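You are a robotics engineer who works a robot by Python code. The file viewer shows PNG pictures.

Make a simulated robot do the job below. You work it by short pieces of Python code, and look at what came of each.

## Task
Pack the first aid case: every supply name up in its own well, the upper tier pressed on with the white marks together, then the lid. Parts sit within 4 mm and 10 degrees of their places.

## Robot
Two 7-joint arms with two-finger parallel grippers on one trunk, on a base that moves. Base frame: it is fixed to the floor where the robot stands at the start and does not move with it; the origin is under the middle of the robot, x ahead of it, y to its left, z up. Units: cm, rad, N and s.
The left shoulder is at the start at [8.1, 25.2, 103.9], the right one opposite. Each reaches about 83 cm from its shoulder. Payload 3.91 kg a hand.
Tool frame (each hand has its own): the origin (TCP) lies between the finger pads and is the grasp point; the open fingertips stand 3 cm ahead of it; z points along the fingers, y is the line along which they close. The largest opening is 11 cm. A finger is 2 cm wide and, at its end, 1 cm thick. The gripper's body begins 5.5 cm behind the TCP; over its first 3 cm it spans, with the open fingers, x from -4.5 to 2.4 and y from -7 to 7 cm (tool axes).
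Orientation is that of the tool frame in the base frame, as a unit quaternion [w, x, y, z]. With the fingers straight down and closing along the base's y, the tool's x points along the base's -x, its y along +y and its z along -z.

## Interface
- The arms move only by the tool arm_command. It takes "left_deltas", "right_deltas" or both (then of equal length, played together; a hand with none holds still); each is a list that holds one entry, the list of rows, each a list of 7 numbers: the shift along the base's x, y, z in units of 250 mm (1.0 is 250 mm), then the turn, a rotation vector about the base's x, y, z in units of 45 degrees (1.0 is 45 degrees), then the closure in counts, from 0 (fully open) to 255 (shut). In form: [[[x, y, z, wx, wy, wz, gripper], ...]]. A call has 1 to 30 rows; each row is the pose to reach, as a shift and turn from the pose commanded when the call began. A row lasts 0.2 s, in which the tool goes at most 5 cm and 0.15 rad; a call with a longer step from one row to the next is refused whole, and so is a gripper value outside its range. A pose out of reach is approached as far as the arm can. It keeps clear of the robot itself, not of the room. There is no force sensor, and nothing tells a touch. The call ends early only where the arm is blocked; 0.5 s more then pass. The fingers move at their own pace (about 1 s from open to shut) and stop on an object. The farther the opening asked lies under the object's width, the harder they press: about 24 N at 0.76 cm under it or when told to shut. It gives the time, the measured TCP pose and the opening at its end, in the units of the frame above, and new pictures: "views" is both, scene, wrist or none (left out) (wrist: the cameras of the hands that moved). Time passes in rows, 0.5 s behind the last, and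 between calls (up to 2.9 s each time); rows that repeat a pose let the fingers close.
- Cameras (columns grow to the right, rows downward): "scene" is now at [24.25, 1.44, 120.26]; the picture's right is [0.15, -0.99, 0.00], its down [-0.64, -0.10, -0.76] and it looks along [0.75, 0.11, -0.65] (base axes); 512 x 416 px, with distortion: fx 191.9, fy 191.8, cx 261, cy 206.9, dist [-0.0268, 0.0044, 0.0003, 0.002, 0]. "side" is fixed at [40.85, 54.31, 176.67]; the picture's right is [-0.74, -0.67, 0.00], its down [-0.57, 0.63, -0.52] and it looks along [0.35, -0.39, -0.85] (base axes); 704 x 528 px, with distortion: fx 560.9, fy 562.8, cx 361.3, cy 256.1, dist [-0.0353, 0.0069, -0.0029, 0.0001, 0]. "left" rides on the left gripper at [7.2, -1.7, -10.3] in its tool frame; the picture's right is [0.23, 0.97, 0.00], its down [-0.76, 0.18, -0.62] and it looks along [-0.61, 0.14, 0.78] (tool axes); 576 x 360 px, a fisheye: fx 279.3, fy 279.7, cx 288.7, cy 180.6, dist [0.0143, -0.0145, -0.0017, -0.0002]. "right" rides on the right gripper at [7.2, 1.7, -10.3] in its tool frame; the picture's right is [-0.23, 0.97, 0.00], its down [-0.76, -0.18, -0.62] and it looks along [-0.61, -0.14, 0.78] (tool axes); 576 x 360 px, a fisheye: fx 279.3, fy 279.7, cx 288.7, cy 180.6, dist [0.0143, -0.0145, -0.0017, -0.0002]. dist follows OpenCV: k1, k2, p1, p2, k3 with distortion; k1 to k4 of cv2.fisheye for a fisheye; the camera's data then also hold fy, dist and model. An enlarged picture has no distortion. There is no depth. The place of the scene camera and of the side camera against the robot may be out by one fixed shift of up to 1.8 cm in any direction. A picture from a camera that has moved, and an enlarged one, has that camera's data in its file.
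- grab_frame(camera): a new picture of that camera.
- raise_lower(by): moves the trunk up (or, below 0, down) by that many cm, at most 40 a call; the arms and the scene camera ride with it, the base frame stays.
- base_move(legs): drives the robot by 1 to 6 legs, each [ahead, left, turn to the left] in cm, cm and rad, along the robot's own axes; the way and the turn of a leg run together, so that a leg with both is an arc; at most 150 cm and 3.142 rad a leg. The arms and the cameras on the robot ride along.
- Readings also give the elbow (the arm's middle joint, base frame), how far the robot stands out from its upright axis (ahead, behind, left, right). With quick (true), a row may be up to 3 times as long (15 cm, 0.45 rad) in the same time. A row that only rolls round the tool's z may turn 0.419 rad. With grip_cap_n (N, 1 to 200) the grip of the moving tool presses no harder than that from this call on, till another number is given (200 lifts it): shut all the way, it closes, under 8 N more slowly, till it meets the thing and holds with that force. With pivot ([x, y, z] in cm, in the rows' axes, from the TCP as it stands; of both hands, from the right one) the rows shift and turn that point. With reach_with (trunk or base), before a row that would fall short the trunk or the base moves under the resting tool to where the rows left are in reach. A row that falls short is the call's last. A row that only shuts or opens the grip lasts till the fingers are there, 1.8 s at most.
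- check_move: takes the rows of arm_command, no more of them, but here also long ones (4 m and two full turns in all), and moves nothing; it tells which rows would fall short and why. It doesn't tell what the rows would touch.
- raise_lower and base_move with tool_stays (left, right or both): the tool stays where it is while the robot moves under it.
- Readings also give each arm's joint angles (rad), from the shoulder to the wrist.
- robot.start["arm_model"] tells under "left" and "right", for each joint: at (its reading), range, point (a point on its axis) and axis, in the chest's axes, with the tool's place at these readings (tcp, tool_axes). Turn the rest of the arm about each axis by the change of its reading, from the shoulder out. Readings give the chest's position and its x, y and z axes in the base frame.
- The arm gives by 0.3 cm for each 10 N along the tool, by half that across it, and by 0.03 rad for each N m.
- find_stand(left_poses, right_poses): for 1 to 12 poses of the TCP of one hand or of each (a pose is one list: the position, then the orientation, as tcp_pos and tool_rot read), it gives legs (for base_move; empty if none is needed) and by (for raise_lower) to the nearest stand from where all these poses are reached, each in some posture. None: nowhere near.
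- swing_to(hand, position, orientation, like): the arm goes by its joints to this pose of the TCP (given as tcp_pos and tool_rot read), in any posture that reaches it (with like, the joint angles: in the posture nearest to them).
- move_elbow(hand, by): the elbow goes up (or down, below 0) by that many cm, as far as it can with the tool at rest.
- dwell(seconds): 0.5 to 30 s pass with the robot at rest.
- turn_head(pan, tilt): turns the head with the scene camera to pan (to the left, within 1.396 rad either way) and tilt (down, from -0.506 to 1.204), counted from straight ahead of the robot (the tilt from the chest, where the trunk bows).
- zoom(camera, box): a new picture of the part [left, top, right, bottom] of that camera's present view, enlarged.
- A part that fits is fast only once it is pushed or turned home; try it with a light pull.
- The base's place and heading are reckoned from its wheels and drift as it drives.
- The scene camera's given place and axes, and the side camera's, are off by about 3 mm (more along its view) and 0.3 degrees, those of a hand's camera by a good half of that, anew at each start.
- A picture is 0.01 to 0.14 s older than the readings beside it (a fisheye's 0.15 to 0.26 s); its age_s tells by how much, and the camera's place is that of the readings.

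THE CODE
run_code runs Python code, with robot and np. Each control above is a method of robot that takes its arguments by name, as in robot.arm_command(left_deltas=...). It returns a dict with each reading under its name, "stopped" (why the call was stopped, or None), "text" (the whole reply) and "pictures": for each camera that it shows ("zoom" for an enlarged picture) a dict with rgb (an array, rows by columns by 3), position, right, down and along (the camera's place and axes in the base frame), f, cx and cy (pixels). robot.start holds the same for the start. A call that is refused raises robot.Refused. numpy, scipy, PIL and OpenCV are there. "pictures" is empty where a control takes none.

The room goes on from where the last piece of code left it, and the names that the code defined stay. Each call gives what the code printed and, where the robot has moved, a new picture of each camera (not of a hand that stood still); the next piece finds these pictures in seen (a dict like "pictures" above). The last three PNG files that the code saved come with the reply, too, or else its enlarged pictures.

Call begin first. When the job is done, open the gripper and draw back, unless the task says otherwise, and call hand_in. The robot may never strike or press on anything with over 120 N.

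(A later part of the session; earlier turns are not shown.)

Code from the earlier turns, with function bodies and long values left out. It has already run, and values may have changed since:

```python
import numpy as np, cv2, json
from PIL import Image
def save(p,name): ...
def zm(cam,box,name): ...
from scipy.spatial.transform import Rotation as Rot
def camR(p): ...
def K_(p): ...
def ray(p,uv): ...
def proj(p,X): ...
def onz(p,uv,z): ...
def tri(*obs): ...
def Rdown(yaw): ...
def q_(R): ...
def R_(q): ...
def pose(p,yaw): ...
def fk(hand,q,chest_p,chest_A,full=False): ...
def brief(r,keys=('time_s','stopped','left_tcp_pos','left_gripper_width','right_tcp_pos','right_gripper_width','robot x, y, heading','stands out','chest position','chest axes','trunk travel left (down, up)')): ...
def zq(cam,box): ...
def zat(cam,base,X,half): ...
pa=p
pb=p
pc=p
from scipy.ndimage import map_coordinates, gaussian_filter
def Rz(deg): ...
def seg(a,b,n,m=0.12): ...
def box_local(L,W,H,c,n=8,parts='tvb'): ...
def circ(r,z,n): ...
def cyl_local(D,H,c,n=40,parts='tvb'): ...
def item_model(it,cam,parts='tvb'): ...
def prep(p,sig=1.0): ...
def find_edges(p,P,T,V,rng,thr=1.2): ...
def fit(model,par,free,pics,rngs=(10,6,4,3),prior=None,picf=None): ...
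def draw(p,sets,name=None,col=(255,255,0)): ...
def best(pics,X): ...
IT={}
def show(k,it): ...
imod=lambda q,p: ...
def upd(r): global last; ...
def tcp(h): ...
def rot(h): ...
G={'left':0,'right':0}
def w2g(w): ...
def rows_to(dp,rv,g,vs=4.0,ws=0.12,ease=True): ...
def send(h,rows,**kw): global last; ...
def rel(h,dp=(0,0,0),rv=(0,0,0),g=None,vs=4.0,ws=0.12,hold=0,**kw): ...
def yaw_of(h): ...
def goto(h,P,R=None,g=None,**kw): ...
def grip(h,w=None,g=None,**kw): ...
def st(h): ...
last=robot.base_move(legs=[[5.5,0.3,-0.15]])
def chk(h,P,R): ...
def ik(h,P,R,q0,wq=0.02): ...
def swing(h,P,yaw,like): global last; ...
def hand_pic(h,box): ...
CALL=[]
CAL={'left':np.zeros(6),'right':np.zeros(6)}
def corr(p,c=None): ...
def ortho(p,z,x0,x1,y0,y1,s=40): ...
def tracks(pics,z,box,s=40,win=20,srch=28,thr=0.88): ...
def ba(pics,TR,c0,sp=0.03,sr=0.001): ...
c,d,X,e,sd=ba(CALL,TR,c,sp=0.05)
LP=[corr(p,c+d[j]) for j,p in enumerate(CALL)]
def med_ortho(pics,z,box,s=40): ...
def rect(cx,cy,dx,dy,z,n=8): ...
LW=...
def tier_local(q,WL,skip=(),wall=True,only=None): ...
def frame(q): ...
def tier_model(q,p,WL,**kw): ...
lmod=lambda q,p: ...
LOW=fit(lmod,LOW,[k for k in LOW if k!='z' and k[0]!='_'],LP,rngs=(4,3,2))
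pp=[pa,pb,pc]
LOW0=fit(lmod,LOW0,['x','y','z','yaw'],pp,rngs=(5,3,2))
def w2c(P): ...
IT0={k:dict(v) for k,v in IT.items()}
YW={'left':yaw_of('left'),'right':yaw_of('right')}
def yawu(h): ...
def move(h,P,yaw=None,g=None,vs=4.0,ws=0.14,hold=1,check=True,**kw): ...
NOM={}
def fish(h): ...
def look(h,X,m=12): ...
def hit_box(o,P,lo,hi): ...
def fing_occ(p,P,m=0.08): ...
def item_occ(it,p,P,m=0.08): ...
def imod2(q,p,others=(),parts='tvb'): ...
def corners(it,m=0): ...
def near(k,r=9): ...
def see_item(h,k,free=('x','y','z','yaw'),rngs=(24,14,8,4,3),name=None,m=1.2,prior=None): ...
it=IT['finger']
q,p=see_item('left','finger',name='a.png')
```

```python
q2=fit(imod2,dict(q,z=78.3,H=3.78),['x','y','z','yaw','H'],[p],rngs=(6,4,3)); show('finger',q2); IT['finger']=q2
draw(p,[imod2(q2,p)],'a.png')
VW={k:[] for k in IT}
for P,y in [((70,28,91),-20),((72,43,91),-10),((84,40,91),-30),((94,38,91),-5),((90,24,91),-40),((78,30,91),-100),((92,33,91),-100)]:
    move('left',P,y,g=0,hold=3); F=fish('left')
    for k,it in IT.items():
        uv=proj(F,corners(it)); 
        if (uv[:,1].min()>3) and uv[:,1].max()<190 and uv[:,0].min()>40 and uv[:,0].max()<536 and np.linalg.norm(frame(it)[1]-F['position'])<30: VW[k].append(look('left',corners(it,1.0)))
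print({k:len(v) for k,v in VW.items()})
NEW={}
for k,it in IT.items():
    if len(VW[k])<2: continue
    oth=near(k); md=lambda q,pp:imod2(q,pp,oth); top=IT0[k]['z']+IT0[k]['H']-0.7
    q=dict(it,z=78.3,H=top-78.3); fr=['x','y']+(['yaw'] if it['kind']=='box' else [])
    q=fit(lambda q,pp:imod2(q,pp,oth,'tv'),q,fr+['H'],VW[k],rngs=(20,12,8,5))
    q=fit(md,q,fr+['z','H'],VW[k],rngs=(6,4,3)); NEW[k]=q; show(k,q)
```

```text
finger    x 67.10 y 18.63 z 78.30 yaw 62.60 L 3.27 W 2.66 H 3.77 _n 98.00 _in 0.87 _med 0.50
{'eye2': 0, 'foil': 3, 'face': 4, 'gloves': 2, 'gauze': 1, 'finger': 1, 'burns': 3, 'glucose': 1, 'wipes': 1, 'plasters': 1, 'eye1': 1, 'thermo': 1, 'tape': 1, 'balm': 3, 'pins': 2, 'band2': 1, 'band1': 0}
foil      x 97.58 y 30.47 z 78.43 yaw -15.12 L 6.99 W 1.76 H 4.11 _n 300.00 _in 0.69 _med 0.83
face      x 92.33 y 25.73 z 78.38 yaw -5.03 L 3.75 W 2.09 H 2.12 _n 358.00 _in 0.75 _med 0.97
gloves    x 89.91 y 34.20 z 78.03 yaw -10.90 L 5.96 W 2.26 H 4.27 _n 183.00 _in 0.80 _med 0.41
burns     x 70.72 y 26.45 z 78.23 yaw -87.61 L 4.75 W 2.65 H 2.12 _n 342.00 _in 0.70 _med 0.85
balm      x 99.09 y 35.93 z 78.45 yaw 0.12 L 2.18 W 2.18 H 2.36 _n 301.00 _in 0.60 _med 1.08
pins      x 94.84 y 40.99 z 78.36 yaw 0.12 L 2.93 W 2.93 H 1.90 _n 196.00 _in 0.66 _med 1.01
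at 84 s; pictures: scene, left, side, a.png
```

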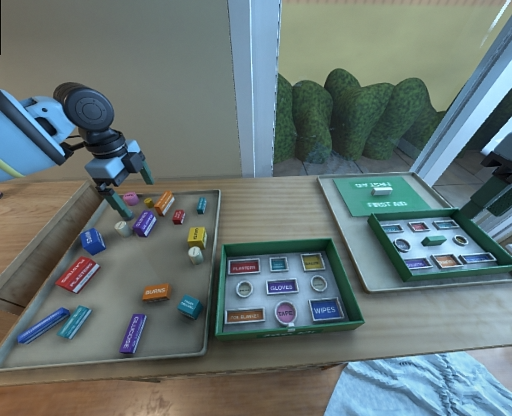

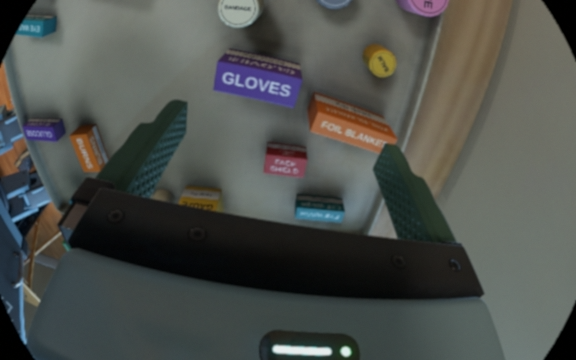

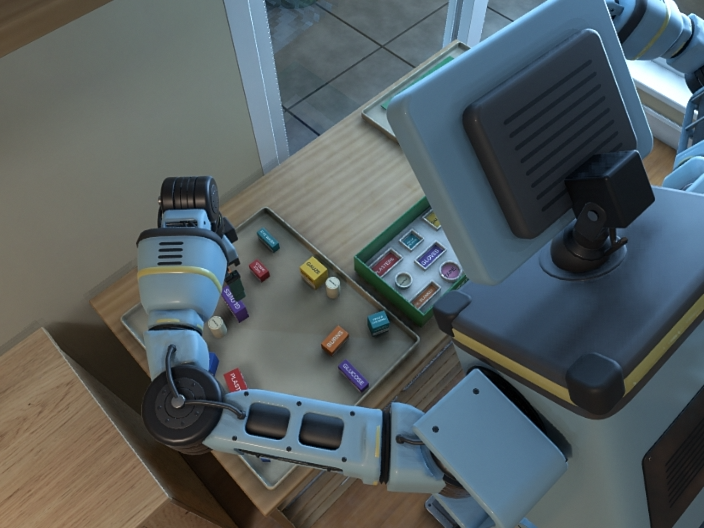

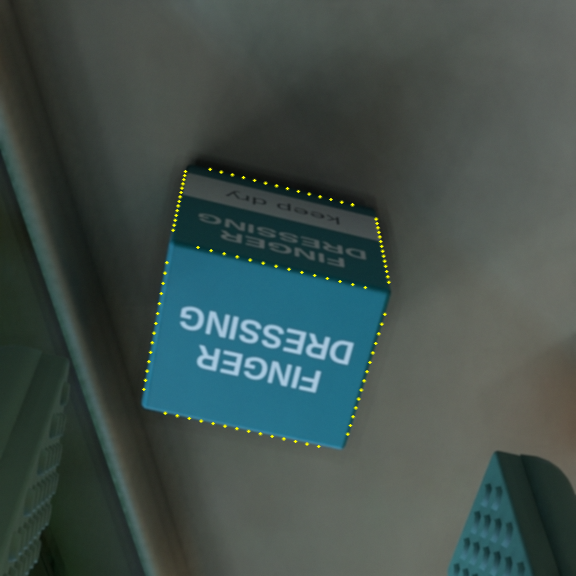

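```python
brief(last)
ZT=78.3
for k,H in dict(finger=3.78,gauze=3.95,glucose=2.0,thermo=1.83,eye1=2.17,eye2=2.17,burns=2.2,face=2.13,foil=4.15,gloves=4.2,wipes=3.78,plasters=4.03,tape=2.83,balm=2.36,pins=1.98,band1=3.92,band2=3.92).items():
    IT[k]['H']=H; IT[k]['z']=ZT
    if k in NEW: IT[k].update(x=NEW[k]['x'],y=NEW[k]['y'])
def tool_of(it,p):
    R,o=frame(it); return p['Rt'].T@(o-p['tcp']),p['Rt'].T@R
def wrap(a,m=180): return (a+m/2)%m-m/2
def approach(h,k,yaw,wd,depth,extra=1.8,zs=88.5,name='a.png'):
    it=IT[k]
    if tcp(h)[2]<zs+1: move(h,[*tcp(h)[:2],zs+2],hold=0)
    move(h,[it['x'],it['y'],zs+2],yaw,g=w2g(wd+extra),hold=0); zh=it['z']+it['H']+3+1.5
    move(h,[it['x'],it['y'],zh],yaw,hold=2)
    q,p=see_item(h,k,free=('x','y','z','yaw'),prior={'z':0.02},rngs=(24,14,8,4,3)); show('hover',q)
    assert q['_in']>0.55 and np.hypot(q['x']-it['x'],q['y']-it['y'])<0.7
    IT[k]=it=q
    if it['kind']=='box': yaw=yaw+wrap(it['yaw']-yaw,90)
    zg=it['z']+it['H']-depth+3
    move(h,[it['x'],it['y'],zg+depth+0.3],yaw,hold=1); move(h,[it['x'],it['y'],zg],yaw,vs=1.0,hold=2)
    q,p=see_item(h,k,prior={'z':0.02},rngs=(14,8,4,3),name=name,m=0.8); show('low',q); t,Rr=tool_of(q,p); print('in tool',t,'dyaw %.1f'%wrap(q['yaw']-yawu(h),90)); st(h)
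    return q,p
q,p=approach('left','finger',-27.3,3.27,1.5)
```

```text
{'time_s': 84.3, 'stopped': None, 'left_tcp_pos': [92.13, 32.93, 90.85], 'left_gripper_width': 10.99, 'right_tcp_pos': [69.99, -31.91, 101.0], 'right_gripper_width': 4.03, 'robot x, y, heading': [30.85, 9.38, -0.111], 'stands out': [65.6, 31.1, 54.1, 62.4], 'chest position': [36.6, 9.09, 107.36], 'chest axes': [[0.84, -0.098, -0.533], [0.116, 0.993, 0.0], [0.53, -0.062, 0.846]], 'trunk travel left (down, up)': [-32.4, 19.0]}
hover     x 67.08 y 18.73 z 78.20 yaw 62.90 L 3.27 W 2.66 H 3.78 _n 98.00 _in 0.85 _med 0.41
low       x 66.98 y 18.57 z 78.21 yaw 63.34 L 3.27 W 2.66 H 3.78 _n 96.00 _in 0.86 _med 0.29
in tool [ 0.01 -0.14  5.16] dyaw 0.3
left t 89.1 tcp [67.08 18.72 83.37] yaw -26.96 zax [-0.0053, -0.0049, -1.0] w 5.07 q [2.046, 0.689, -1.627, 2.344, 1.449, -1.532, 1.306] elb [70.7, 49.44, 103.78]
at 89 s; pictures: scene, left, side, a.png
```

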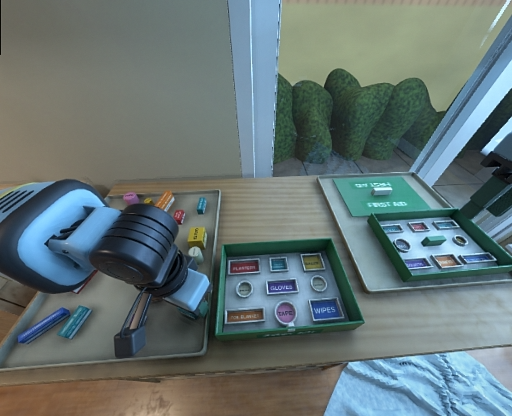

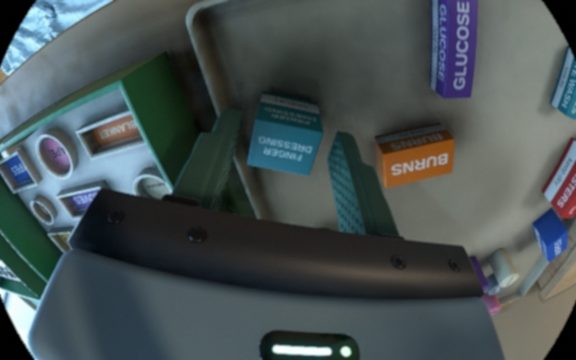

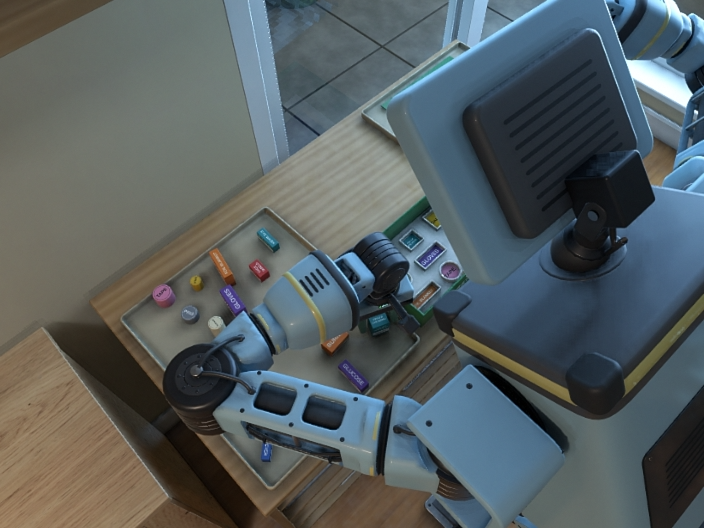

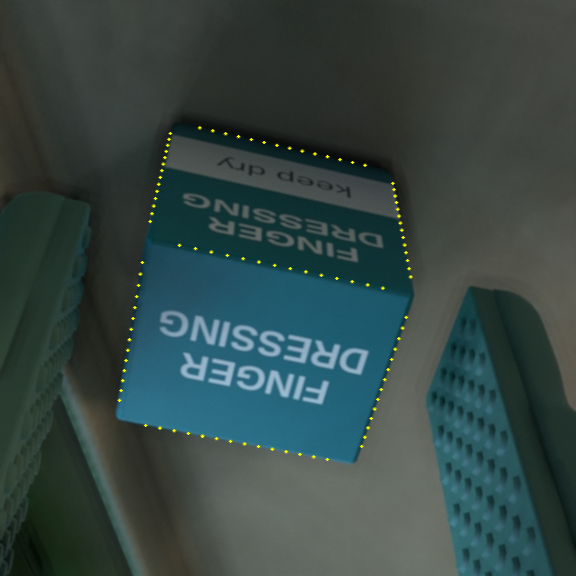

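```python
HELD={}
def from_tool(it,t,Rr,P,Rt):
    R=Rt@Rr; o=P+Rt@t; yaw=np.degrees(np.arctan2(R[1,0],R[0,0])); rv=np.degrees(Rot.from_matrix(Rz(-yaw)@R).as_rotvec())
    yaw+=rv[2]; rv=np.degrees(Rot.from_matrix(Rz(-yaw)@R).as_rotvec())
    return dict(it,x=o[0],y=o[1],z=o[2],yaw=yaw,rx=rv[0],ry=rv[1])
def held_now(h):
    k,t,Rr=HELD[h]; return from_tool(IT[k],t,Rr,tcp(h),rot(h).as_matrix())
def see_held(h,name=None,rngs=(12,8,4,3),p=None):
    k=HELD[h][0]; it=held_now(h); p=p or look(h,corners(it,0.8))
    fr=['x','y','z','rx','ry']+(['yaw'] if it['kind']=='box' else [])
    q=fit(imod2,it,fr,[p],rngs=rngs,prior={'z':0.02,'rx':0.3,'ry':0.3})
    t,Rr=tool_of(q,p); HELD[h]=(k,t,Rr)
    print('held',k,'t',t,'tilt',np.round(np.degrees(Rr[:2,2]),1),'dyaw %.1f'%wrap(q['yaw']-yawu(h),90),'in %.2f n %d'%(q['_in'],q['_n']),'w',last[h+'_gripper_width'])
    if name: draw(p,[imod2(q,p)],name)
    return q,p
def take(h,k,q,p,cap=12,zs=90.5,name='a.png'):
    t,Rr=tool_of(q,p); t[1]=0
    if q['kind']=='box': Rr=p['Rt'].T@frame(dict(q,yaw=q['yaw']-wrap(q['yaw']-yawu(h),90)))[0]
    HELD[h]=(k,t,Rr)
    send(h,[[0,0,0,0,0,0,255]]*3,grip_cap_n=cap); print('closed',last[h+'_gripper_width'])
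    rel(h,(0,0,1.5),vs=0.75); move(h,[*tcp(h)[:2],zs],hold=2)
    return see_held(h,name)
q,p=take('left','finger',q,p); st('left')
```

```text
closed 3.25
held finger t [-0.12 -0.01  5.3 ] tilt [ 2.4 -0.4] dyaw 0.2 in 0.89 n 54 w 3.25
left t 92.6 tcp [67.28 18.71 90.42] yaw -26.82 zax [0.0044, 0.001, -1.0] w 3.25 q [2.201, 0.689, -1.511, 2.347, 1.674, -1.609, 1.309] elb [70.87, 49.52, 107.71]
at 93 s; pictures: scene, left, side, a.png
```

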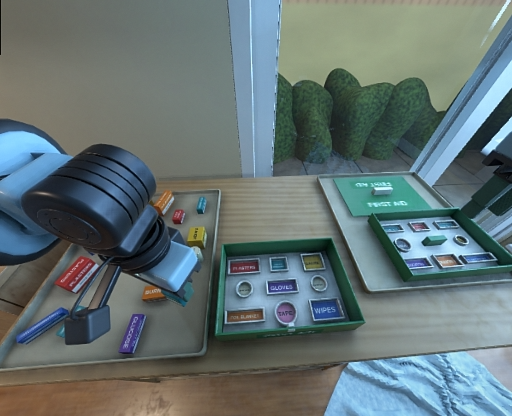

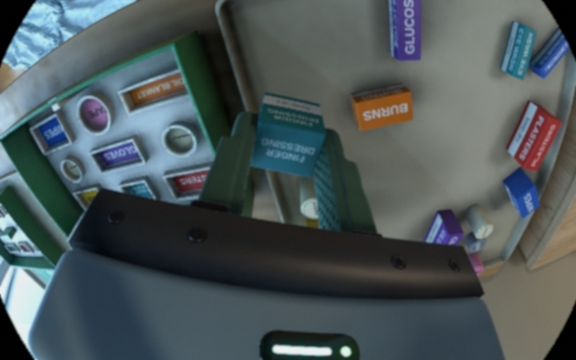

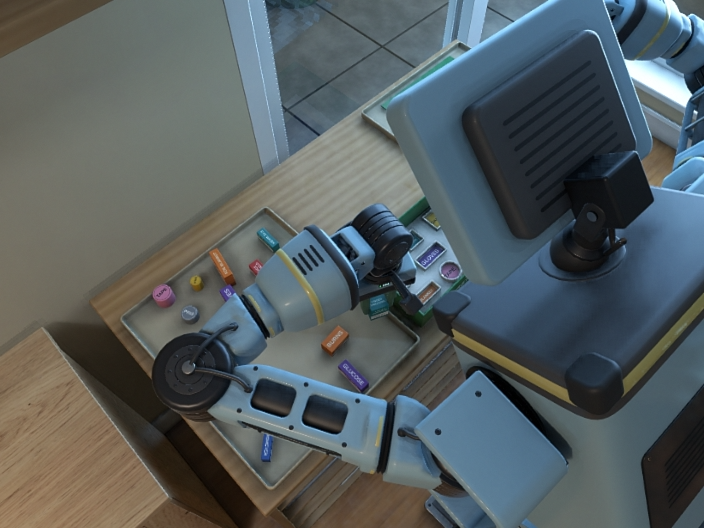

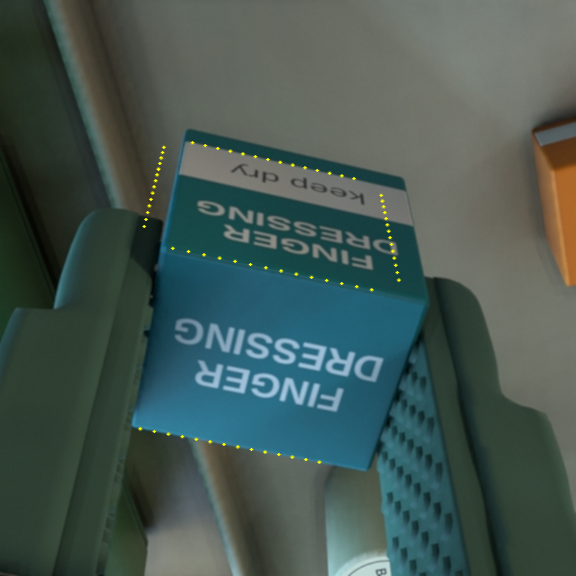

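```python
Tt=np.array([R_(a['q']).as_matrix().T@(a['position']-a['tcp']) for a in CALL]); print(Tt.mean(0),Tt.std(0))
Ms=Rot.from_matrix(np.array([camR(a)@R_(a['q']).as_matrix() for a in CALL])); Mm=Ms.mean(); print((Ms*Mm.inv()).as_rotvec().std(0)*1000)
print(np.c_[Tt-Tt.mean(0)].T)
def escore(model,q,p,sig=1.5):
    P,T,V=model(q,p); P=P[V];T=T[V]; uv=proj(p,P); t=proj(p,P+0.01*T)-uv; t/=np.linalg.norm(t,axis=1)[:,None]+1e-9; n=np.c_[-t[:,1],t[:,0]]
    return uv,n
def coarse(model,q,p,R=0.45,step=0.04,sig=1.5,keys=('x','y')):
    g=prep(p,sig); uv,n=escore(model,q,p); P,T,V=model(q,p); P=P[V]
    J=[(proj(p,model(dict(q,**{k:q[k]+0.1}),p)[0][V])-uv)/0.1 for k in keys]
    a=np.arange(-R,R+1e-6,step); A,B=np.meshgrid(a,a,indexing='ij'); U=uv[None]+A.reshape(-1,1,1)*J[0][None]+B.reshape(-1,1,1)*J[1][None]
    f=lambda U:np.stack([map_coordinates(g[:,:,c],[U[...,1],U[...,0]],order=1,mode='nearest') for c in range(3)],-1)
    S=np.minimum(np.linalg.norm(f(U+1.5*n)-f(U-1.5*n),axis=-1),14).mean(1); i=S.argmax()
    return dict(q,**{keys[0]:q[keys[0]]+A.ravel()[i],keys[1]:q[keys[1]]+B.ravel()[i]}),float(S[i])
it0=dict(held_now('left'),rx=0,ry=0); it0['z']+=0.1
q,s=coarse(imod2,it0,p); print(s)
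q=fit(imod2,q,['x','y','z','yaw','rx','ry'],[p],rngs=(5,4,3),prior={'z':0.02,'rx':0.3,'ry':0.3}); show('q',q); print(tool_of(q,p))
draw(p,[imod2(q,p)],'a.png')
```

```text
[  7.33  -1.71 -10.24] [0.09 0.11 0.09]
[1.22 1.33 1.6 ]
[[ 0.03 -0.17 -0.07 -0.02  0.04  0.   -0.04  0.01 -0.16  0.11  0.03  0.08  0.07 -0.08 -0.01  0.18]
 [-0.03 -0.06  0.13 -0.06 -0.02  0.06 -0.14 -0.03 -0.06 -0.03  0.08  0.09  0.27  0.02 -0.05 -0.18]
 [ 0.09 -0.08  0.09  0.01  0.03 -0.   -0.13 -0.11  0.15 -0.13  0.02 -0.04 -0.01  0.16 -0.06  0.03]]
13.242695808410645
q         x 67.25 y 19.01 z 85.36 yaw 63.12 L 3.27 W 2.66 H 3.78 _n 110.00 _in 0.91 _med 0.32 rx -0.38 ry -0.10
(array([0.18, 0.24, 5.06]), array([[-0.,  1.,  0.],
       [ 1.,  0.,  0.],
       [ 0.,  0., -1.]]))
at 93 s; pictures: a.png
```

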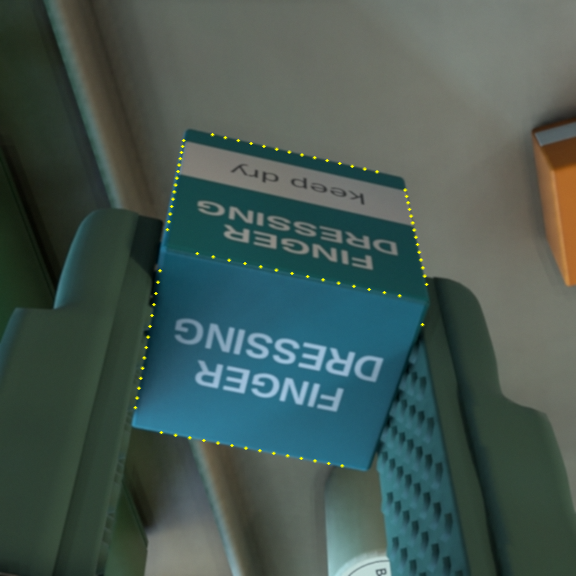

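```python
NOM['left']=(Tt.mean(0),Mm.as_matrix(),NOM['left'][2])
def look(h,X,m=12):
    uv=proj(fish(h),X); lo=np.maximum(uv.min(0)-m,0); hi=np.minimum(uv.max(0)+m,[576,360])
    p0=hand_pic(h,[lo[0],lo[1],hi[0],hi[1]]); p=corr(p0); p['Rt']=camR(p0).T@NOM[h][1]; p['tcp']=p0['position']-p['Rt']@NOM[h][0]; p['w']=last[h+'_gripper_width']; return p
def held_in(h,p):
    k,t,Rr=HELD[h]; return from_tool(IT[k],t,Rr,p['tcp'],p['Rt'])
def see_held(h,name=None,R=0.4,p=None):
    k=HELD[h][0]; p=p or look(h,corners(held_now(h),0.8)); it=held_in(h,p)
    q,s=coarse(imod2,it,p,R=R)
    fr=['x','y','z','rx','ry']+(['yaw'] if it['kind']=='box' else [])
    q=fit(imod2,q,fr,[p],rngs=(6,4,3),prior={'z':0.02,'rx':0.3,'ry':0.3})
    t,Rr=tool_of(q,p); HELD[h]=(k,t,Rr)
    print('held',k,'t',t,'tilt',np.round(np.degrees(Rr[:2,2]),1),'dyaw %.1f'%wrap(q['yaw']-yawu(h),90),'in %.2f n %d s %.1f'%(q['_in'],q['_n'],s),'w',last[h+'_gripper_width'])
    if name: draw(p,[imod2(q,p)],name)
    return q,p
def see_item(h,k,name=None,m=1.2,R=0.6):
    it=IT[k]; p=look(h,corners(it,m)); oth=near(k); md=lambda q,pp:imod2(q,pp,oth)
    q,s=coarse(md,it,p,R=R,step=0.05,sig=2.0)
    q=fit(md,q,['x','y','z']+(['yaw'] if it['kind']=='box' else []),[p],rngs=(8,5,3),prior={'z':0.02})
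    if name: draw(p,[md(q,p)],name)
    return q,p
t,Rr=tool_of(q,p); HELD['left']=('finger',np.array([0.05,0.05,5.15]),Rr)
q,p=see_held('left')
TI={'low':LOW}; WLS={'low':LW}; PLACED={'low':[],'up':[]}
def well_pos(T,k,tier):
    i,j=WLS[tier][k][:2]; R,o=frame(T); return o+R@np.array([i*T['gx'],j*T['gy'],0])
def tmod(tier,extra=()):
    def md(q,p):
        P,T,V=tier_model(q,p,WLS[tier]); V=V&~fing_occ(p,P,0.15)
        for it in list(extra)+[IT[j] for j in PLACED[tier]]: V=V&~item_occ(it,p,P,0.12)
        return P,T,V
    return md
def see_tier(h,tier,k,held=True,name=None,r=6.0,R=0.45):
    T=TI[tier]; w=well_pos(T,k,tier); X=[w+[a*r*.75,b*r*.75,1] for a,b in((1,0),(-1,0),(0,1),(0,-1),(.7,.7),(-.7,.7),(.7,-.7),(-.7,-.7))]
    if held: X=np.vstack([X,corners(held_now(h),0.3)])
    p=look(h,X); ex=[held_in(h,p)] if held else []
    md=tmod(tier,ex); q,s=coarse(md,T,p,R=R,step=0.04)
    q=fit(md,q,['x','y','z','yaw','rx','ry'],[p],rngs=(4,3,2),prior={'rx':0.02,'ry':0.02,'z':0.03,'yaw':0.1}) if 'rx' in T else None
    if name: draw(p,[md(q,p)]+[imod2(e,p) for e in ex],name)
    return q,p
LOW.update(rx=0.,ry=0.)
def place_err(h,tier,k,name=None):
    T,p=see_tier(h,tier,k,name=name); it=held_in(h,p); w=well_pos(T,k,tier); e=w-frame(it)[1]
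    dy=wrap(T['yaw']-90-it['yaw'],180) if it['kind']=='box' else 0.
    print('  err',e,'dyaw %.2f'%dy,'tilt %.1f %.1f'%(it['rx']-0,it['ry']),'| tier %.2f %.2f %.2f %.2f in %.2f n %d'%(T['x'],T['y'],T['z'],T['yaw'],T['_in'],T['_n']))
    return e,dy,T,p
def over_well(h,tier,k,yaw,zs=90.5,gap=1.9,name='a.png'):
    T=TI[tier]; w=well_pos(T,k,tier); t=HELD[h][1]; P=w-Rdown(yaw).as_matrix()@t
    move(h,[P[0],P[1],zs],yaw,hold=1)
    move(h,[P[0],P[1],P[2]+T['Hw']+0.6],yaw,hold=2)
    e,dy,T2,p=place_err(h,tier,k); assert np.hypot(e[0],e[1])<0.6
    rel(h,(e[0],e[1],e[2]+gap),(0,0,np.radians(dy)),vs=1.5,hold=2)
    return place_err(h,tier,k,name)
e,dy,T,p=over_well('left','low','finger',-2.45); st('left')
```

```text
held finger t [0.21 0.04 5.12] tilt [ 0.3 -0.2] dyaw 0.2 in 0.97 n 72 s 13.5 w 3.25
  err [-0.16  0.07 -5.45] dyaw -0.55 tilt -0.3 -0.2 | tier 69.37 -0.11 78.52 -2.38 in 1.00 n 70
  err [-0.3   0.23 -2.06] dyaw -0.12 tilt -0.2 -0.3 | tier 69.09 -0.06 78.37 -2.45 in 0.98 n 49
left t 96.3 tcp [74.73 -0.53 85.61] yaw -2.75 zax [0.0, 0.002, -1.0] w 3.25 q [2.128, 0.098, -1.609, 1.639, 1.56, -1.534, 1.609] elb [74.48, 30.42, 105.77]
at 96 s; pictures: scene, left, side, a.png
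```

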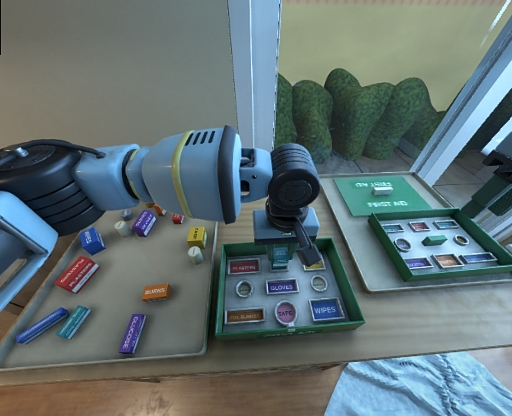

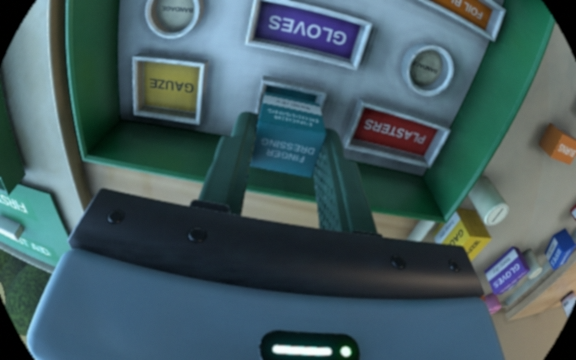

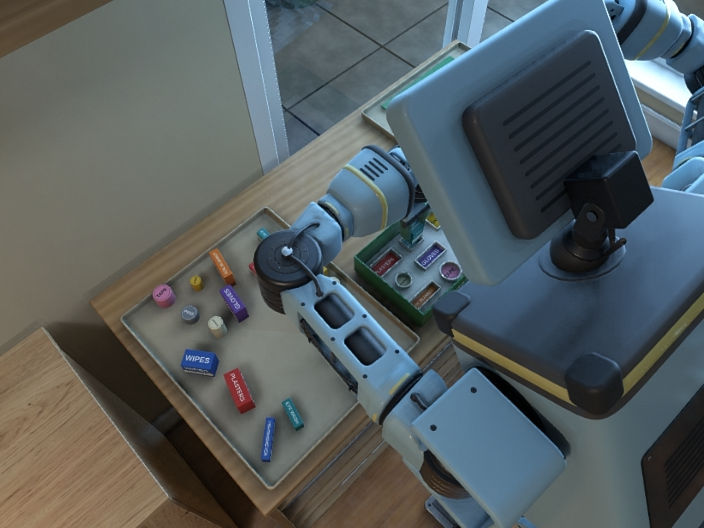

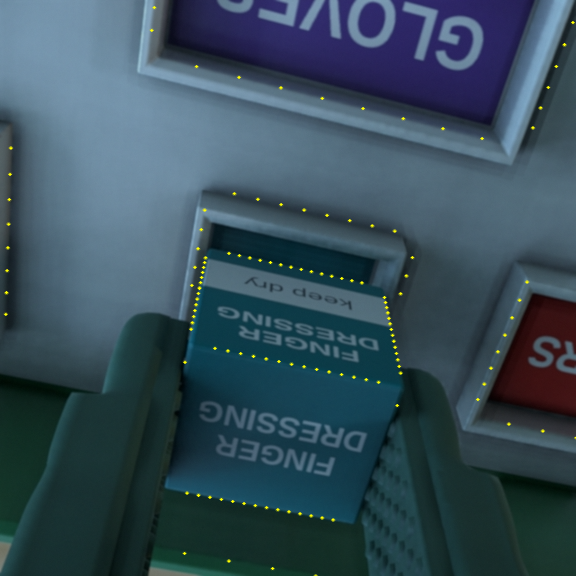

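```python
def look_box(h,box):
    p0=hand_pic(h,box); p=corr(p0); p['Rt']=camR(p0).T@NOM[h][1]; p['tcp']=p0['position']-p['Rt']@NOM[h][0]; p['w']=last[h+'_gripper_width']; return p
def rect(cx,cy,dx,dy,z,n=14):
    cs=[(cx+dx/2,cy+dy/2,z),(cx-dx/2,cy+dy/2,z),(cx-dx/2,cy-dy/2,z),(cx+dx/2,cy-dy/2,z)]
    a=[seg(cs[i],cs[(i+1)%4],n,0.08) for i in range(4)]; return np.vstack([b[0] for b in a]),np.vstack([b[1] for b in a])
def see_tier(h,tier,k=None,held=True,name=None,R=0.32,box=(130,0,446,170)):
    T=TI[tier]; p=look_box(h,box); ex=[held_in(h,p)] if held else []
    md=tmod(tier,ex); q,s=coarse(md,T,p,R=R,step=0.04,sig=1.0)
    q=fit(md,q,['x','y','z','yaw','rx','ry'],[p],rngs=(4,3,2,2),prior={'rx':0.03,'ry':0.03,'z':0.05,'yaw':0.1})
    if name: draw(p,[md(q,p)]+[imod2(e,p) for e in ex],name)
    return q,p
e,dy,T,p=place_err('left','low','finger','a.png')
e,dy,T,p=place_err('left','low','finger')
```

```text
err [-0.01  0.05 -1.88] dyaw -0.11 tilt -0.2 -0.3 | tier 69.37 -0.24 78.55 -2.45 in 0.98 n 306
  err [-0.01  0.05 -1.88] dyaw -0.11 tilt -0.2 -0.3 | tier 69.37 -0.24 78.55 -2.45 in 0.99 n 305
at 96 s; pictures: a.png
```

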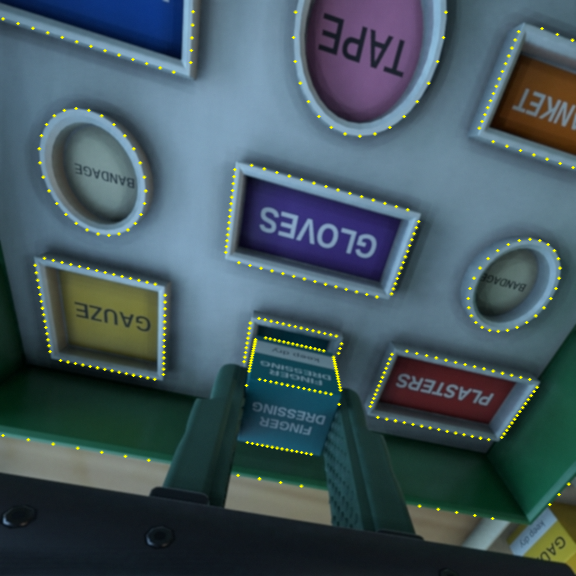

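```python
def lower_in(h,tier,k,e,dy,name='a.png',tol=0.07,end=0.08):
    rim=TI[tier]['rim']
    for i in range(4):
        rel(h,(e[0],e[1],e[2]+rim+0.3),(0,0,np.radians(dy)),vs=0.5,hold=2); e,dy,T,p=place_err(h,tier,k)
        assert T['_in']>0.7 and np.hypot(e[0],e[1])<0.45
        if max(abs(e[0]),abs(e[1]))<tol and abs(dy)<0.7: break
    assert max(abs(e[0]),abs(e[1]))<0.13
    rel(h,(e[0]*.7,e[1]*.7,e[2]+0.5),vs=0.3,hold=1); e,dy,T,p=place_err(h,tier,k)
    assert e[2]>-0.72 and np.hypot(e[0],e[1])<0.25
    rel(h,(e[0]*.5,e[1]*.5,e[2]+end),vs=0.3,hold=1); see_held(h,R=0.2); return place_err(h,tier,k,name)
e,dy,T,p=lower_in('left','low','finger',e,dy); st('left')
```

```text
err [-0.05 -0.11 -1.2 ] dyaw 0.42 tilt -0.3 -0.3 | tier 69.37 -0.20 78.50 -2.46 in 1.00 n 290
  err [-0.03 -0.1  -1.31] dyaw -0.10 tilt -0.3 -0.3 | tier 69.34 -0.16 78.48 -2.38 in 1.00 n 289
  err [ 0.1   0.01 -1.31] dyaw -0.11 tilt -0.3 -0.4 | tier 69.34 -0.18 78.42 -2.39 in 0.99 n 290
  err [-0.13  0.21 -0.95] dyaw -0.11 tilt -0.3 -0.4 | tier 69.25 -0.03 78.39 -2.42 in 0.86 n 237
Traceback (most recent call last):
  File "code33", line 12, in <module>
    e,dy,T,p=lower_in('left','low','finger',e,dy); st('left')
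             ~~~~~~~~^^^^^^^^^^^^^^^^^^^^^^^^^^^^
  File "code33", line 8, in lower_in
    assert max(abs(e[0]),abs(e[1]))<0.13
           ^^^^^^^^^^^^^^^^^^^^^^^^^^^^^
AssertionError
at 99 s; pictures: scene, left, side, 278_zoom.png, 280_zoom.png, 282_zoom.png
```

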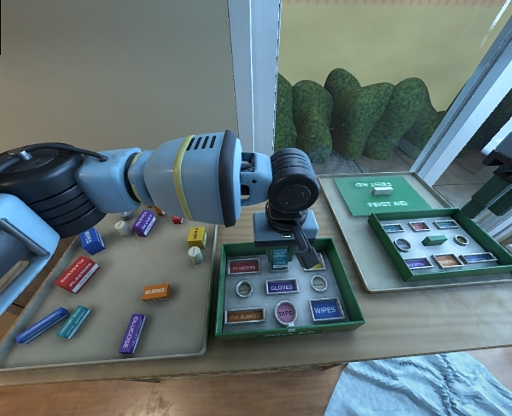

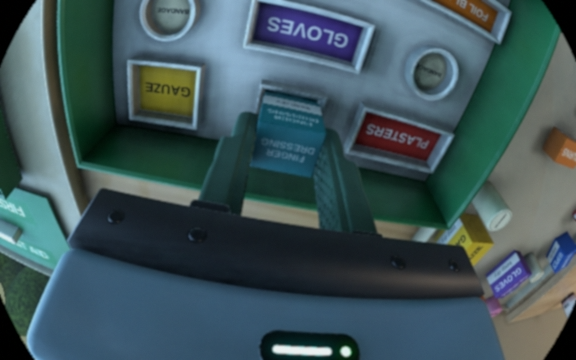

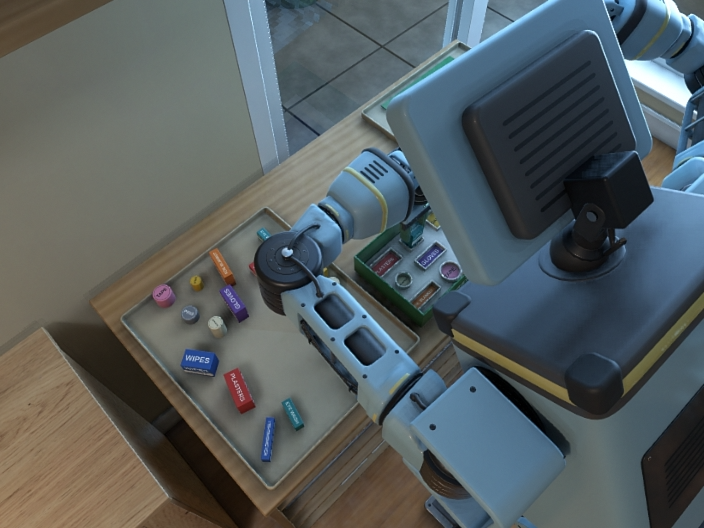

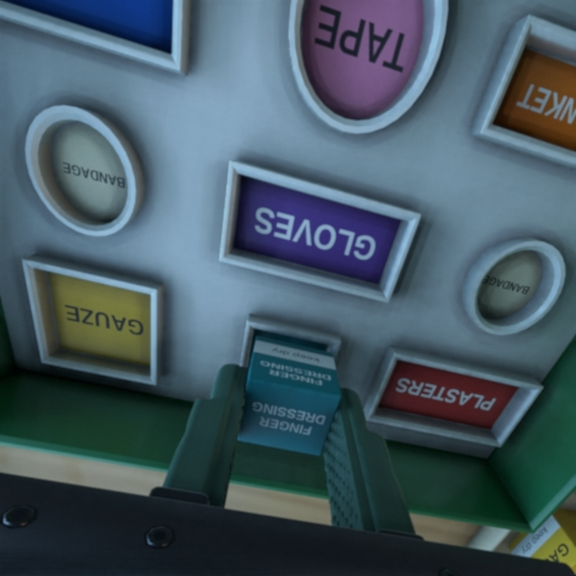

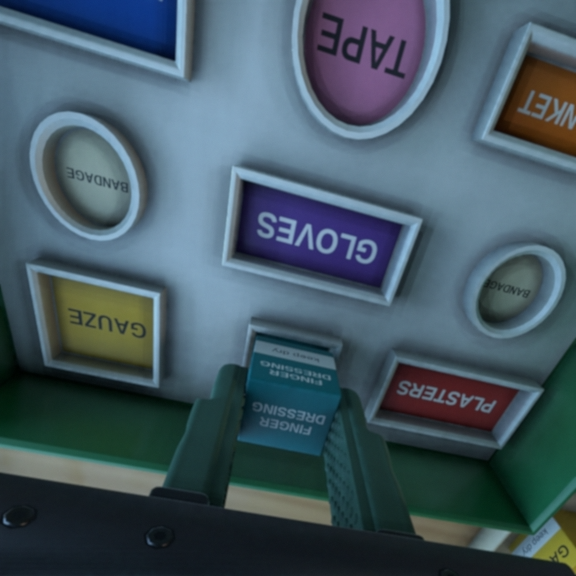

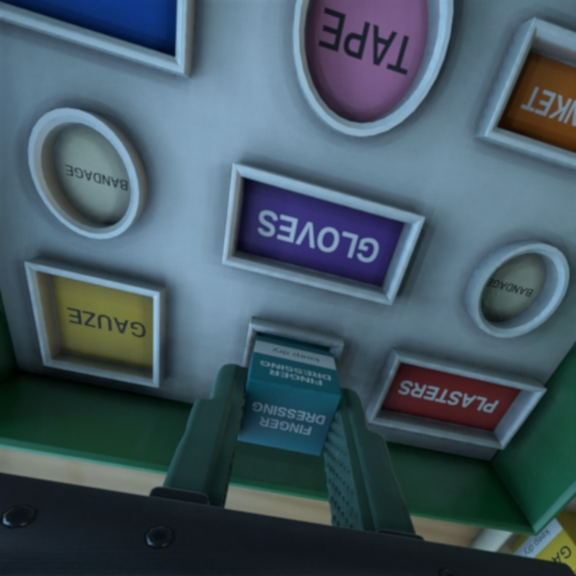

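```python
for i in range(4):
    e,dy,T,p=place_err('left','low','finger','a.png' if i==0 else None); st('left'); last=robot.dwell(seconds=0.7)
for i in range(3):
    rel('left',(0,0,0),hold=2); e,dy,T,p=place_err('left','low','finger','b.png'); st('left')
```

```text
err [-0.13  0.21 -0.94] dyaw -0.08 tilt -0.3 -0.4 | tier 69.25 -0.03 78.39 -2.40 in 0.87 n 239
left t 99.3 tcp [74.64 -0.46 84.84] yaw -2.64 zax [0.002, -0.0, -1.0] w 3.25 q [2.115, 0.099, -1.616, 1.639, 1.546, -1.525, 1.611] elb [74.38, 30.46, 105.01]
  err [-0.13  0.22 -0.94] dyaw -0.10 tilt -0.3 -0.4 | tier 69.24 -0.02 78.41 -2.43 in 0.86 n 236
left t 100.0 tcp [74.63 -0.46 84.85] yaw -2.64 zax [0.002, -0.0, -1.0] w 3.25 q [2.115, 0.099, -1.616, 1.639, 1.546, -1.525, 1.611] elb [74.38, 30.46, 105.01]
  err [-0.13  0.22 -0.93] dyaw -0.03 tilt -0.3 -0.4 | tier 69.25 -0.02 78.41 -2.35 in 0.90 n 235
left t 100.7 tcp [74.64 -0.46 84.85] yaw -2.64 zax [0.002, -0.0, -1.0] w 3.25 q [2.115, 0.099, -1.616, 1.639, 1.546, -1.525, 1.611] elb [74.38, 30.46, 105.01]
  err [-0.13  0.22 -0.93] dyaw 0.00 tilt -0.3 -0.4 | tier 69.25 -0.02 78.41 -2.32 in 0.88 n 233
left t 101.4 tcp [74.64 -0.46 84.85] yaw -2.64 zax [0.002, -0.0, -1.0] w 3.25 q [2.115, 0.099, -1.616, 1.639, 1.546, -1.525, 1.611] elb [74.38, 30.46, 105.01]
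  err [ 0.03  0.04 -1.21] dyaw -0.10 tilt -0.3 -0.4 | tier 69.40 -0.19 78.33 -2.42 in 0.98 n 293
left t 102.8 tcp [74.63 -0.46 84.85] yaw -2.64 zax [0.002, -0.0, -1.0] w 3.25 q [2.115, 0.099, -1.616, 1.639, 1.546, -1.525, 1.611] elb [74.38, 30.46, 105.01]
  err [-0.13  0.21 -0.94] dyaw -0.10 tilt -0.3 -0.4 | tier 69.25 -0.02 78.41 -2.42 in 0.88 n 242
left t 103.5 tcp [74.64 -0.46 84.85] yaw -2.64 zax [0.002, -0.0, -1.0] w 3.25 q [2.115, 0.099, -1.616, 1.639, 1.546, -1.525, 1.611] elb [74.38, 30.46, 105.01]
  err [-0.13  0.22 -0.92] dyaw -0.00 tilt -0.3 -0.4 | tier 69.24 -0.02 78.42 -2.32 in 0.86 n 235
left t 104.2 tcp [74.63 -0.46 84.85] yaw -2.64 zax [0.002, -0.0, -1.0] w 3.25 q [2.115, 0.099, -1.616, 1.639, 1.546, -1.525, 1.611] elb [74.38, 30.46, 105.01]
at 104 s; pictures: scene, side, a.png, b.png
```

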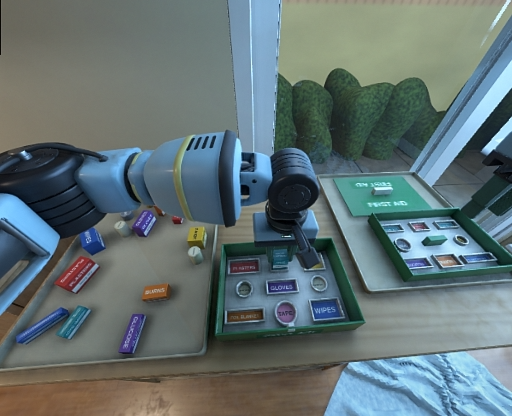

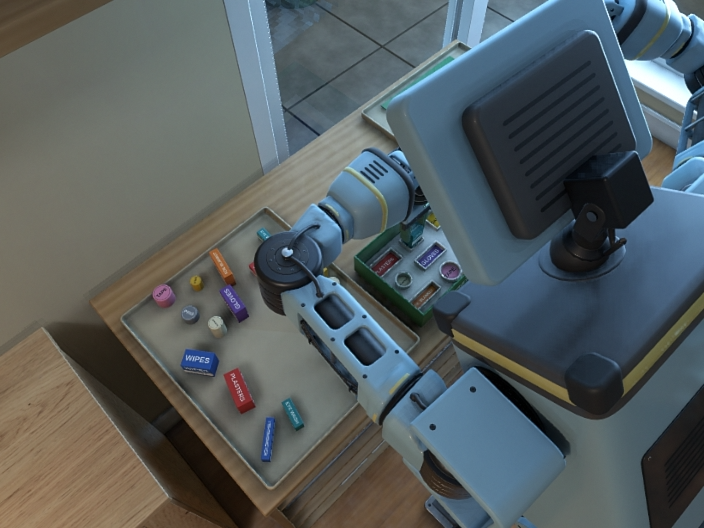

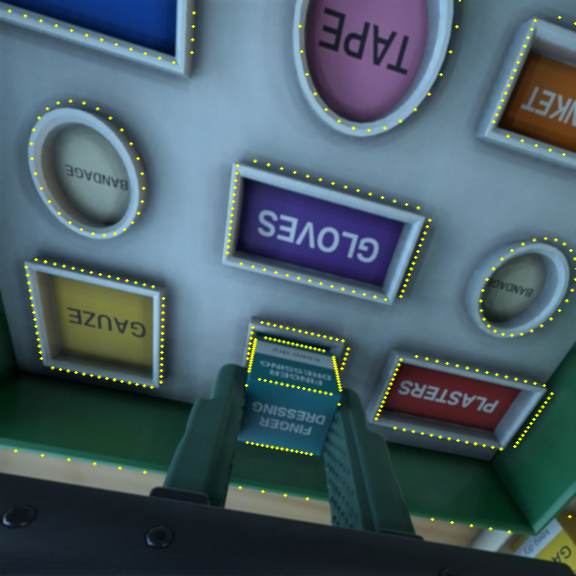

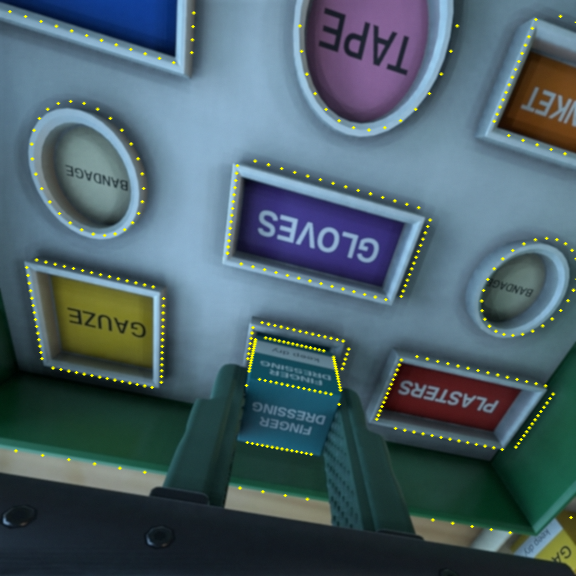

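```python
def coarse_pol(model,q,p,R=0.36,step=0.04,zs=(-0.3,-0.2,-0.1,0,0.1,0.2,0.3)):
    g=prep(p,1.0).mean(2); P,T,V=model(q,p); V=V&(P[:,2]<q['z']+q['rim']+0.3); P=P[V];T=T[V]
    uv=proj(p,P); H,W=g.shape; ok=(uv[:,0]>12)&(uv[:,0]<W-12)&(uv[:,1]>12)&(uv[:,1]<H-12); P=P[ok];T=T[ok];uv=uv[ok]
    t=proj(p,P+0.01*T)-uv; t/=np.linalg.norm(t,axis=1)[:,None]; n=np.c_[-t[:,1],t[:,0]]
    J=[(proj(p,P+0.1*e)-uv)/0.1 for e in np.eye(3)]
    a=np.arange(-R,R+1e-6,step); D=np.array(np.meshgrid(a,a,zs,indexing='ij')).reshape(3,-1).T
    U=uv[None]+np.einsum('mk,kni->mni',D,np.array(J)); f=lambda U:map_coordinates(g,[U[...,1],U[...,0]],order=1,mode='nearest')
    S=np.clip(f(U-1.3*n)-f(U+1.3*n),-10,14).mean(1); i=S.argmax()
    return dict(q,x=q['x']+D[i,0],y=q['y']+D[i,1],z=q['z']+D[i,2]),float(S[i])
def see_tier(h,tier,k=None,held=True,name=None,R=0.36,box=(130,0,446,170),p=None):
    T=TI[tier]; p=p or look_box(h,box); ex=[held_in(h,p)] if held else []
    md=tmod(tier,ex); q,s=coarse_pol(md,T,p,R=R)
    q=fit(md,q,['x','y','z','yaw','rx','ry'],[p],rngs=(3,2,2),prior={'rx':0.03,'ry':0.03,'z':0.1,'yaw':0.1}); q['_s']=s
    if name: draw(p,[md(q,p)]+[imod2(e,p) for e in ex],name)
    return q,p
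def place_err(h,tier,k,name=None):
    T,p=see_tier(h,tier,k,name=name); it=held_in(h,p); w=well_pos(T,k,tier); e=w-frame(it)[1]
    dy=wrap(T['yaw']-90-it['yaw'],180) if it['kind']=='box' else 0.
    print('  err',e,'dyaw %.2f'%dy,'tilt %.1f %.1f'%(it['rx']-0,it['ry']),'| tier %.2f %.2f %.2f %.2f in %.2f n %d s %.1f'%(T['x'],T['y'],T['z'],T['yaw'],T['_in'],T['_n'],T['_s']))
    return e,dy,T,p
for i in range(3): e,dy,T,p=place_err('left','low','finger','a.png')
```

```text
err [ 0.03  0.04 -1.21] dyaw -0.10 tilt -0.3 -0.4 | tier 69.40 -0.19 78.33 -2.42 in 0.98 n 294 s 13.3
  err [ 0.03  0.04 -1.21] dyaw -0.10 tilt -0.3 -0.4 | tier 69.40 -0.19 78.33 -2.42 in 0.98 n 294 s 13.3
  err [ 0.03  0.04 -1.21] dyaw -0.10 tilt -0.3 -0.4 | tier 69.40 -0.19 78.33 -2.42 in 0.98 n 294 s 13.3
at 104 s; pictures: a.png
```

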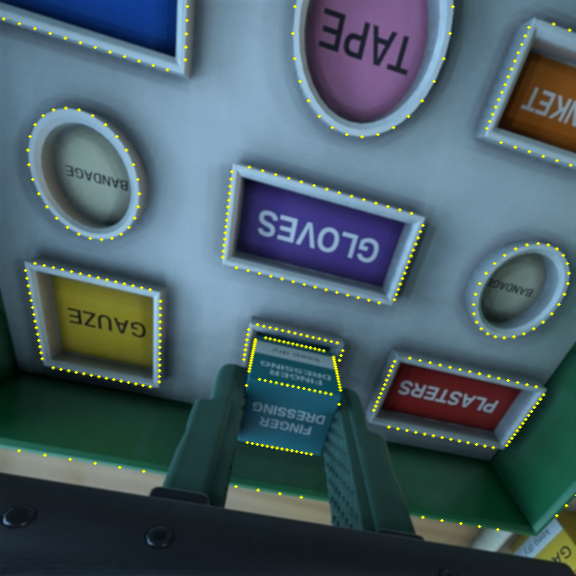

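```python
h='left';tier='low';k='finger'
rel(h,(e[0]*.7,e[1]*.7,e[2]+0.5),vs=0.3,hold=1); e,dy,T,p=place_err(h,tier,k)
if e[2]>-0.72 and np.hypot(e[0],e[1])<0.25:
    rel(h,(e[0]*.5,e[1]*.5,e[2]+0.08),vs=0.3,hold=1); see_held(h,'b.png',R=0.2); e,dy,T,p=place_err(h,tier,k,'a.png')
```

```text
err [ 0.03  0.   -0.64] dyaw -0.10 tilt -0.3 -0.3 | tier 69.33 -0.04 78.30 -2.38 in 1.00 n 281 s 13.2
held finger t [0.04 0.09 5.28] tilt [ 1.4 -1. ] dyaw 0.6 in 0.88 n 65 s 12.8 w 3.25
  err [-0.17 -0.04  0.07] dyaw -0.51 tilt -1.5 -0.9 | tier 69.35 -0.19 78.29 -2.58 in 1.00 n 267 s 13.0
at 106 s; pictures: scene, left, side, b.png, a.png
```

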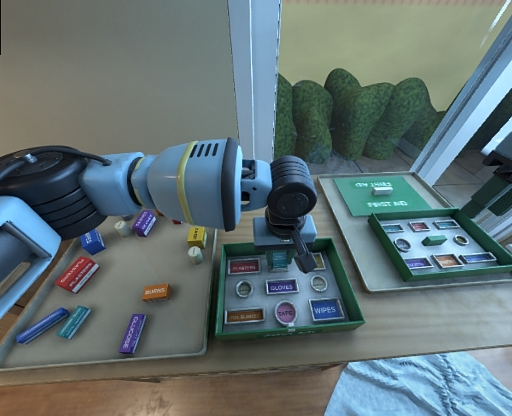

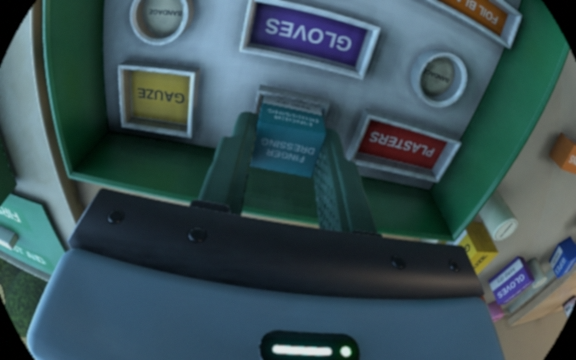

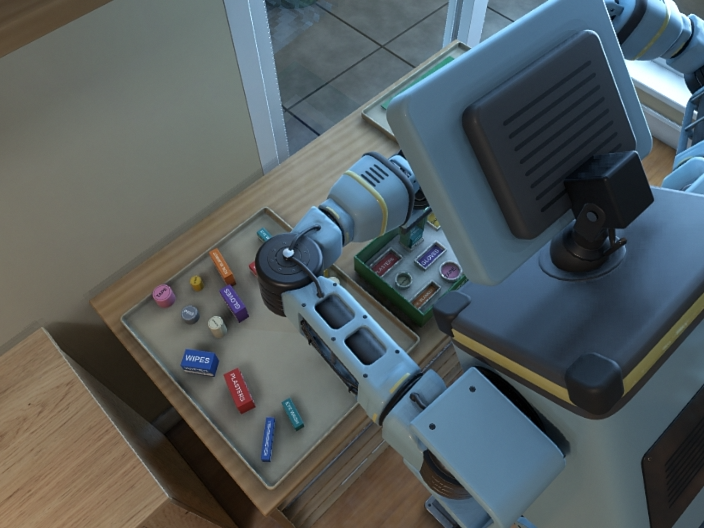

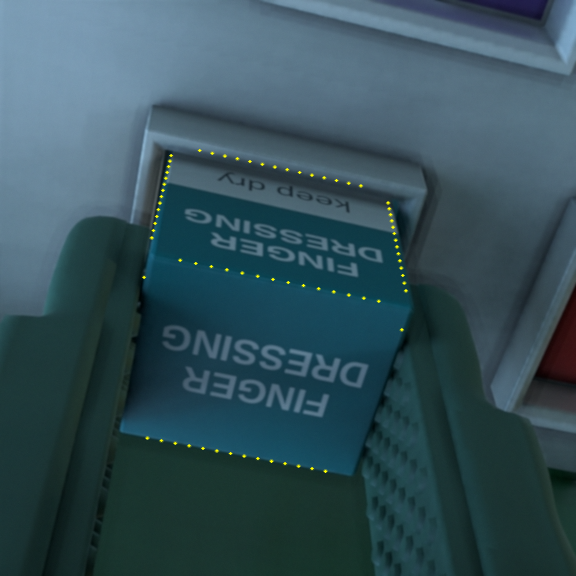

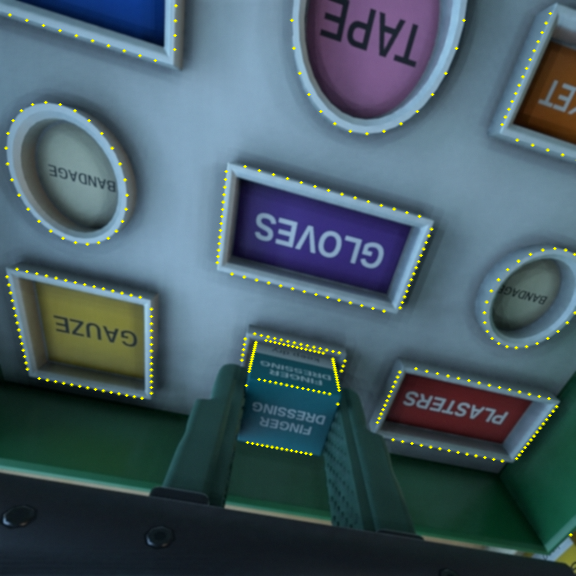

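```python
def release(h,tier,k,op=0.7,zs=90.5,name='a.png'):
    it=held_now(h); w=last[h+'_gripper_width']; grip(h,w+op); rel(h,(0,0,2.2),vs=0.75); HELD.pop(h)
    T=TI[tier]; wp=well_pos(T,k,tier); IT[k].update(x=wp[0],y=wp[1],z=wp[2],yaw=T['yaw']-90,rx=0,ry=0); PLACED[tier].append(k)
    move(h,[*tcp(h)[:2],max(T['z']+T['Hw']+4.0,tcp(h)[2]+1)],g=w2g(min(w+3,11)),hold=2)
    return check_in(h,tier,k,name)
def check_in(h,tier,k,name=None):
    T,p=see_tier(h,tier,held=False); wp=well_pos(T,k,tier); it=dict(IT[k],x=wp[0],y=wp[1],z=wp[2],yaw=T['yaw']-90,rx=0,ry=0)
    p2=look(h,corners(it,1.0)); md=lambda q,pp:imod2(q,pp,(),'t'); q,s=coarse(md,it,p2,R=0.25)
    q=fit(md,q,['x','y','z']+(['yaw'] if it['kind']=='box' else []),[p2],rngs=(6,4,3))
    print('SEATED?',k,'off',frame(q)[1]-wp,'dyaw %.1f'%wrap(q['yaw']-T['yaw']+90),'in %.2f'%q['_in'],'tier in %.2f'%T['_in'])
    if name: draw(p2,[md(q,p2)],name)
    return q
q=release('left','low','finger'); st('left')
```

```text
SEATED? finger off [-0.07 -0.   -0.01] dyaw -0.3 in 0.98 tier in 0.98
left t 108.2 tcp [74.69 -0.49 87.28] yaw -2.64 zax [0.0, 0.0, -1.0] w 6.22 q [2.154, 0.101, -1.587, 1.644, 1.588, -1.555, 1.613] elb [74.23, 30.34, 106.71]
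at 108 s; pictures: scene, left, side, a.png
```

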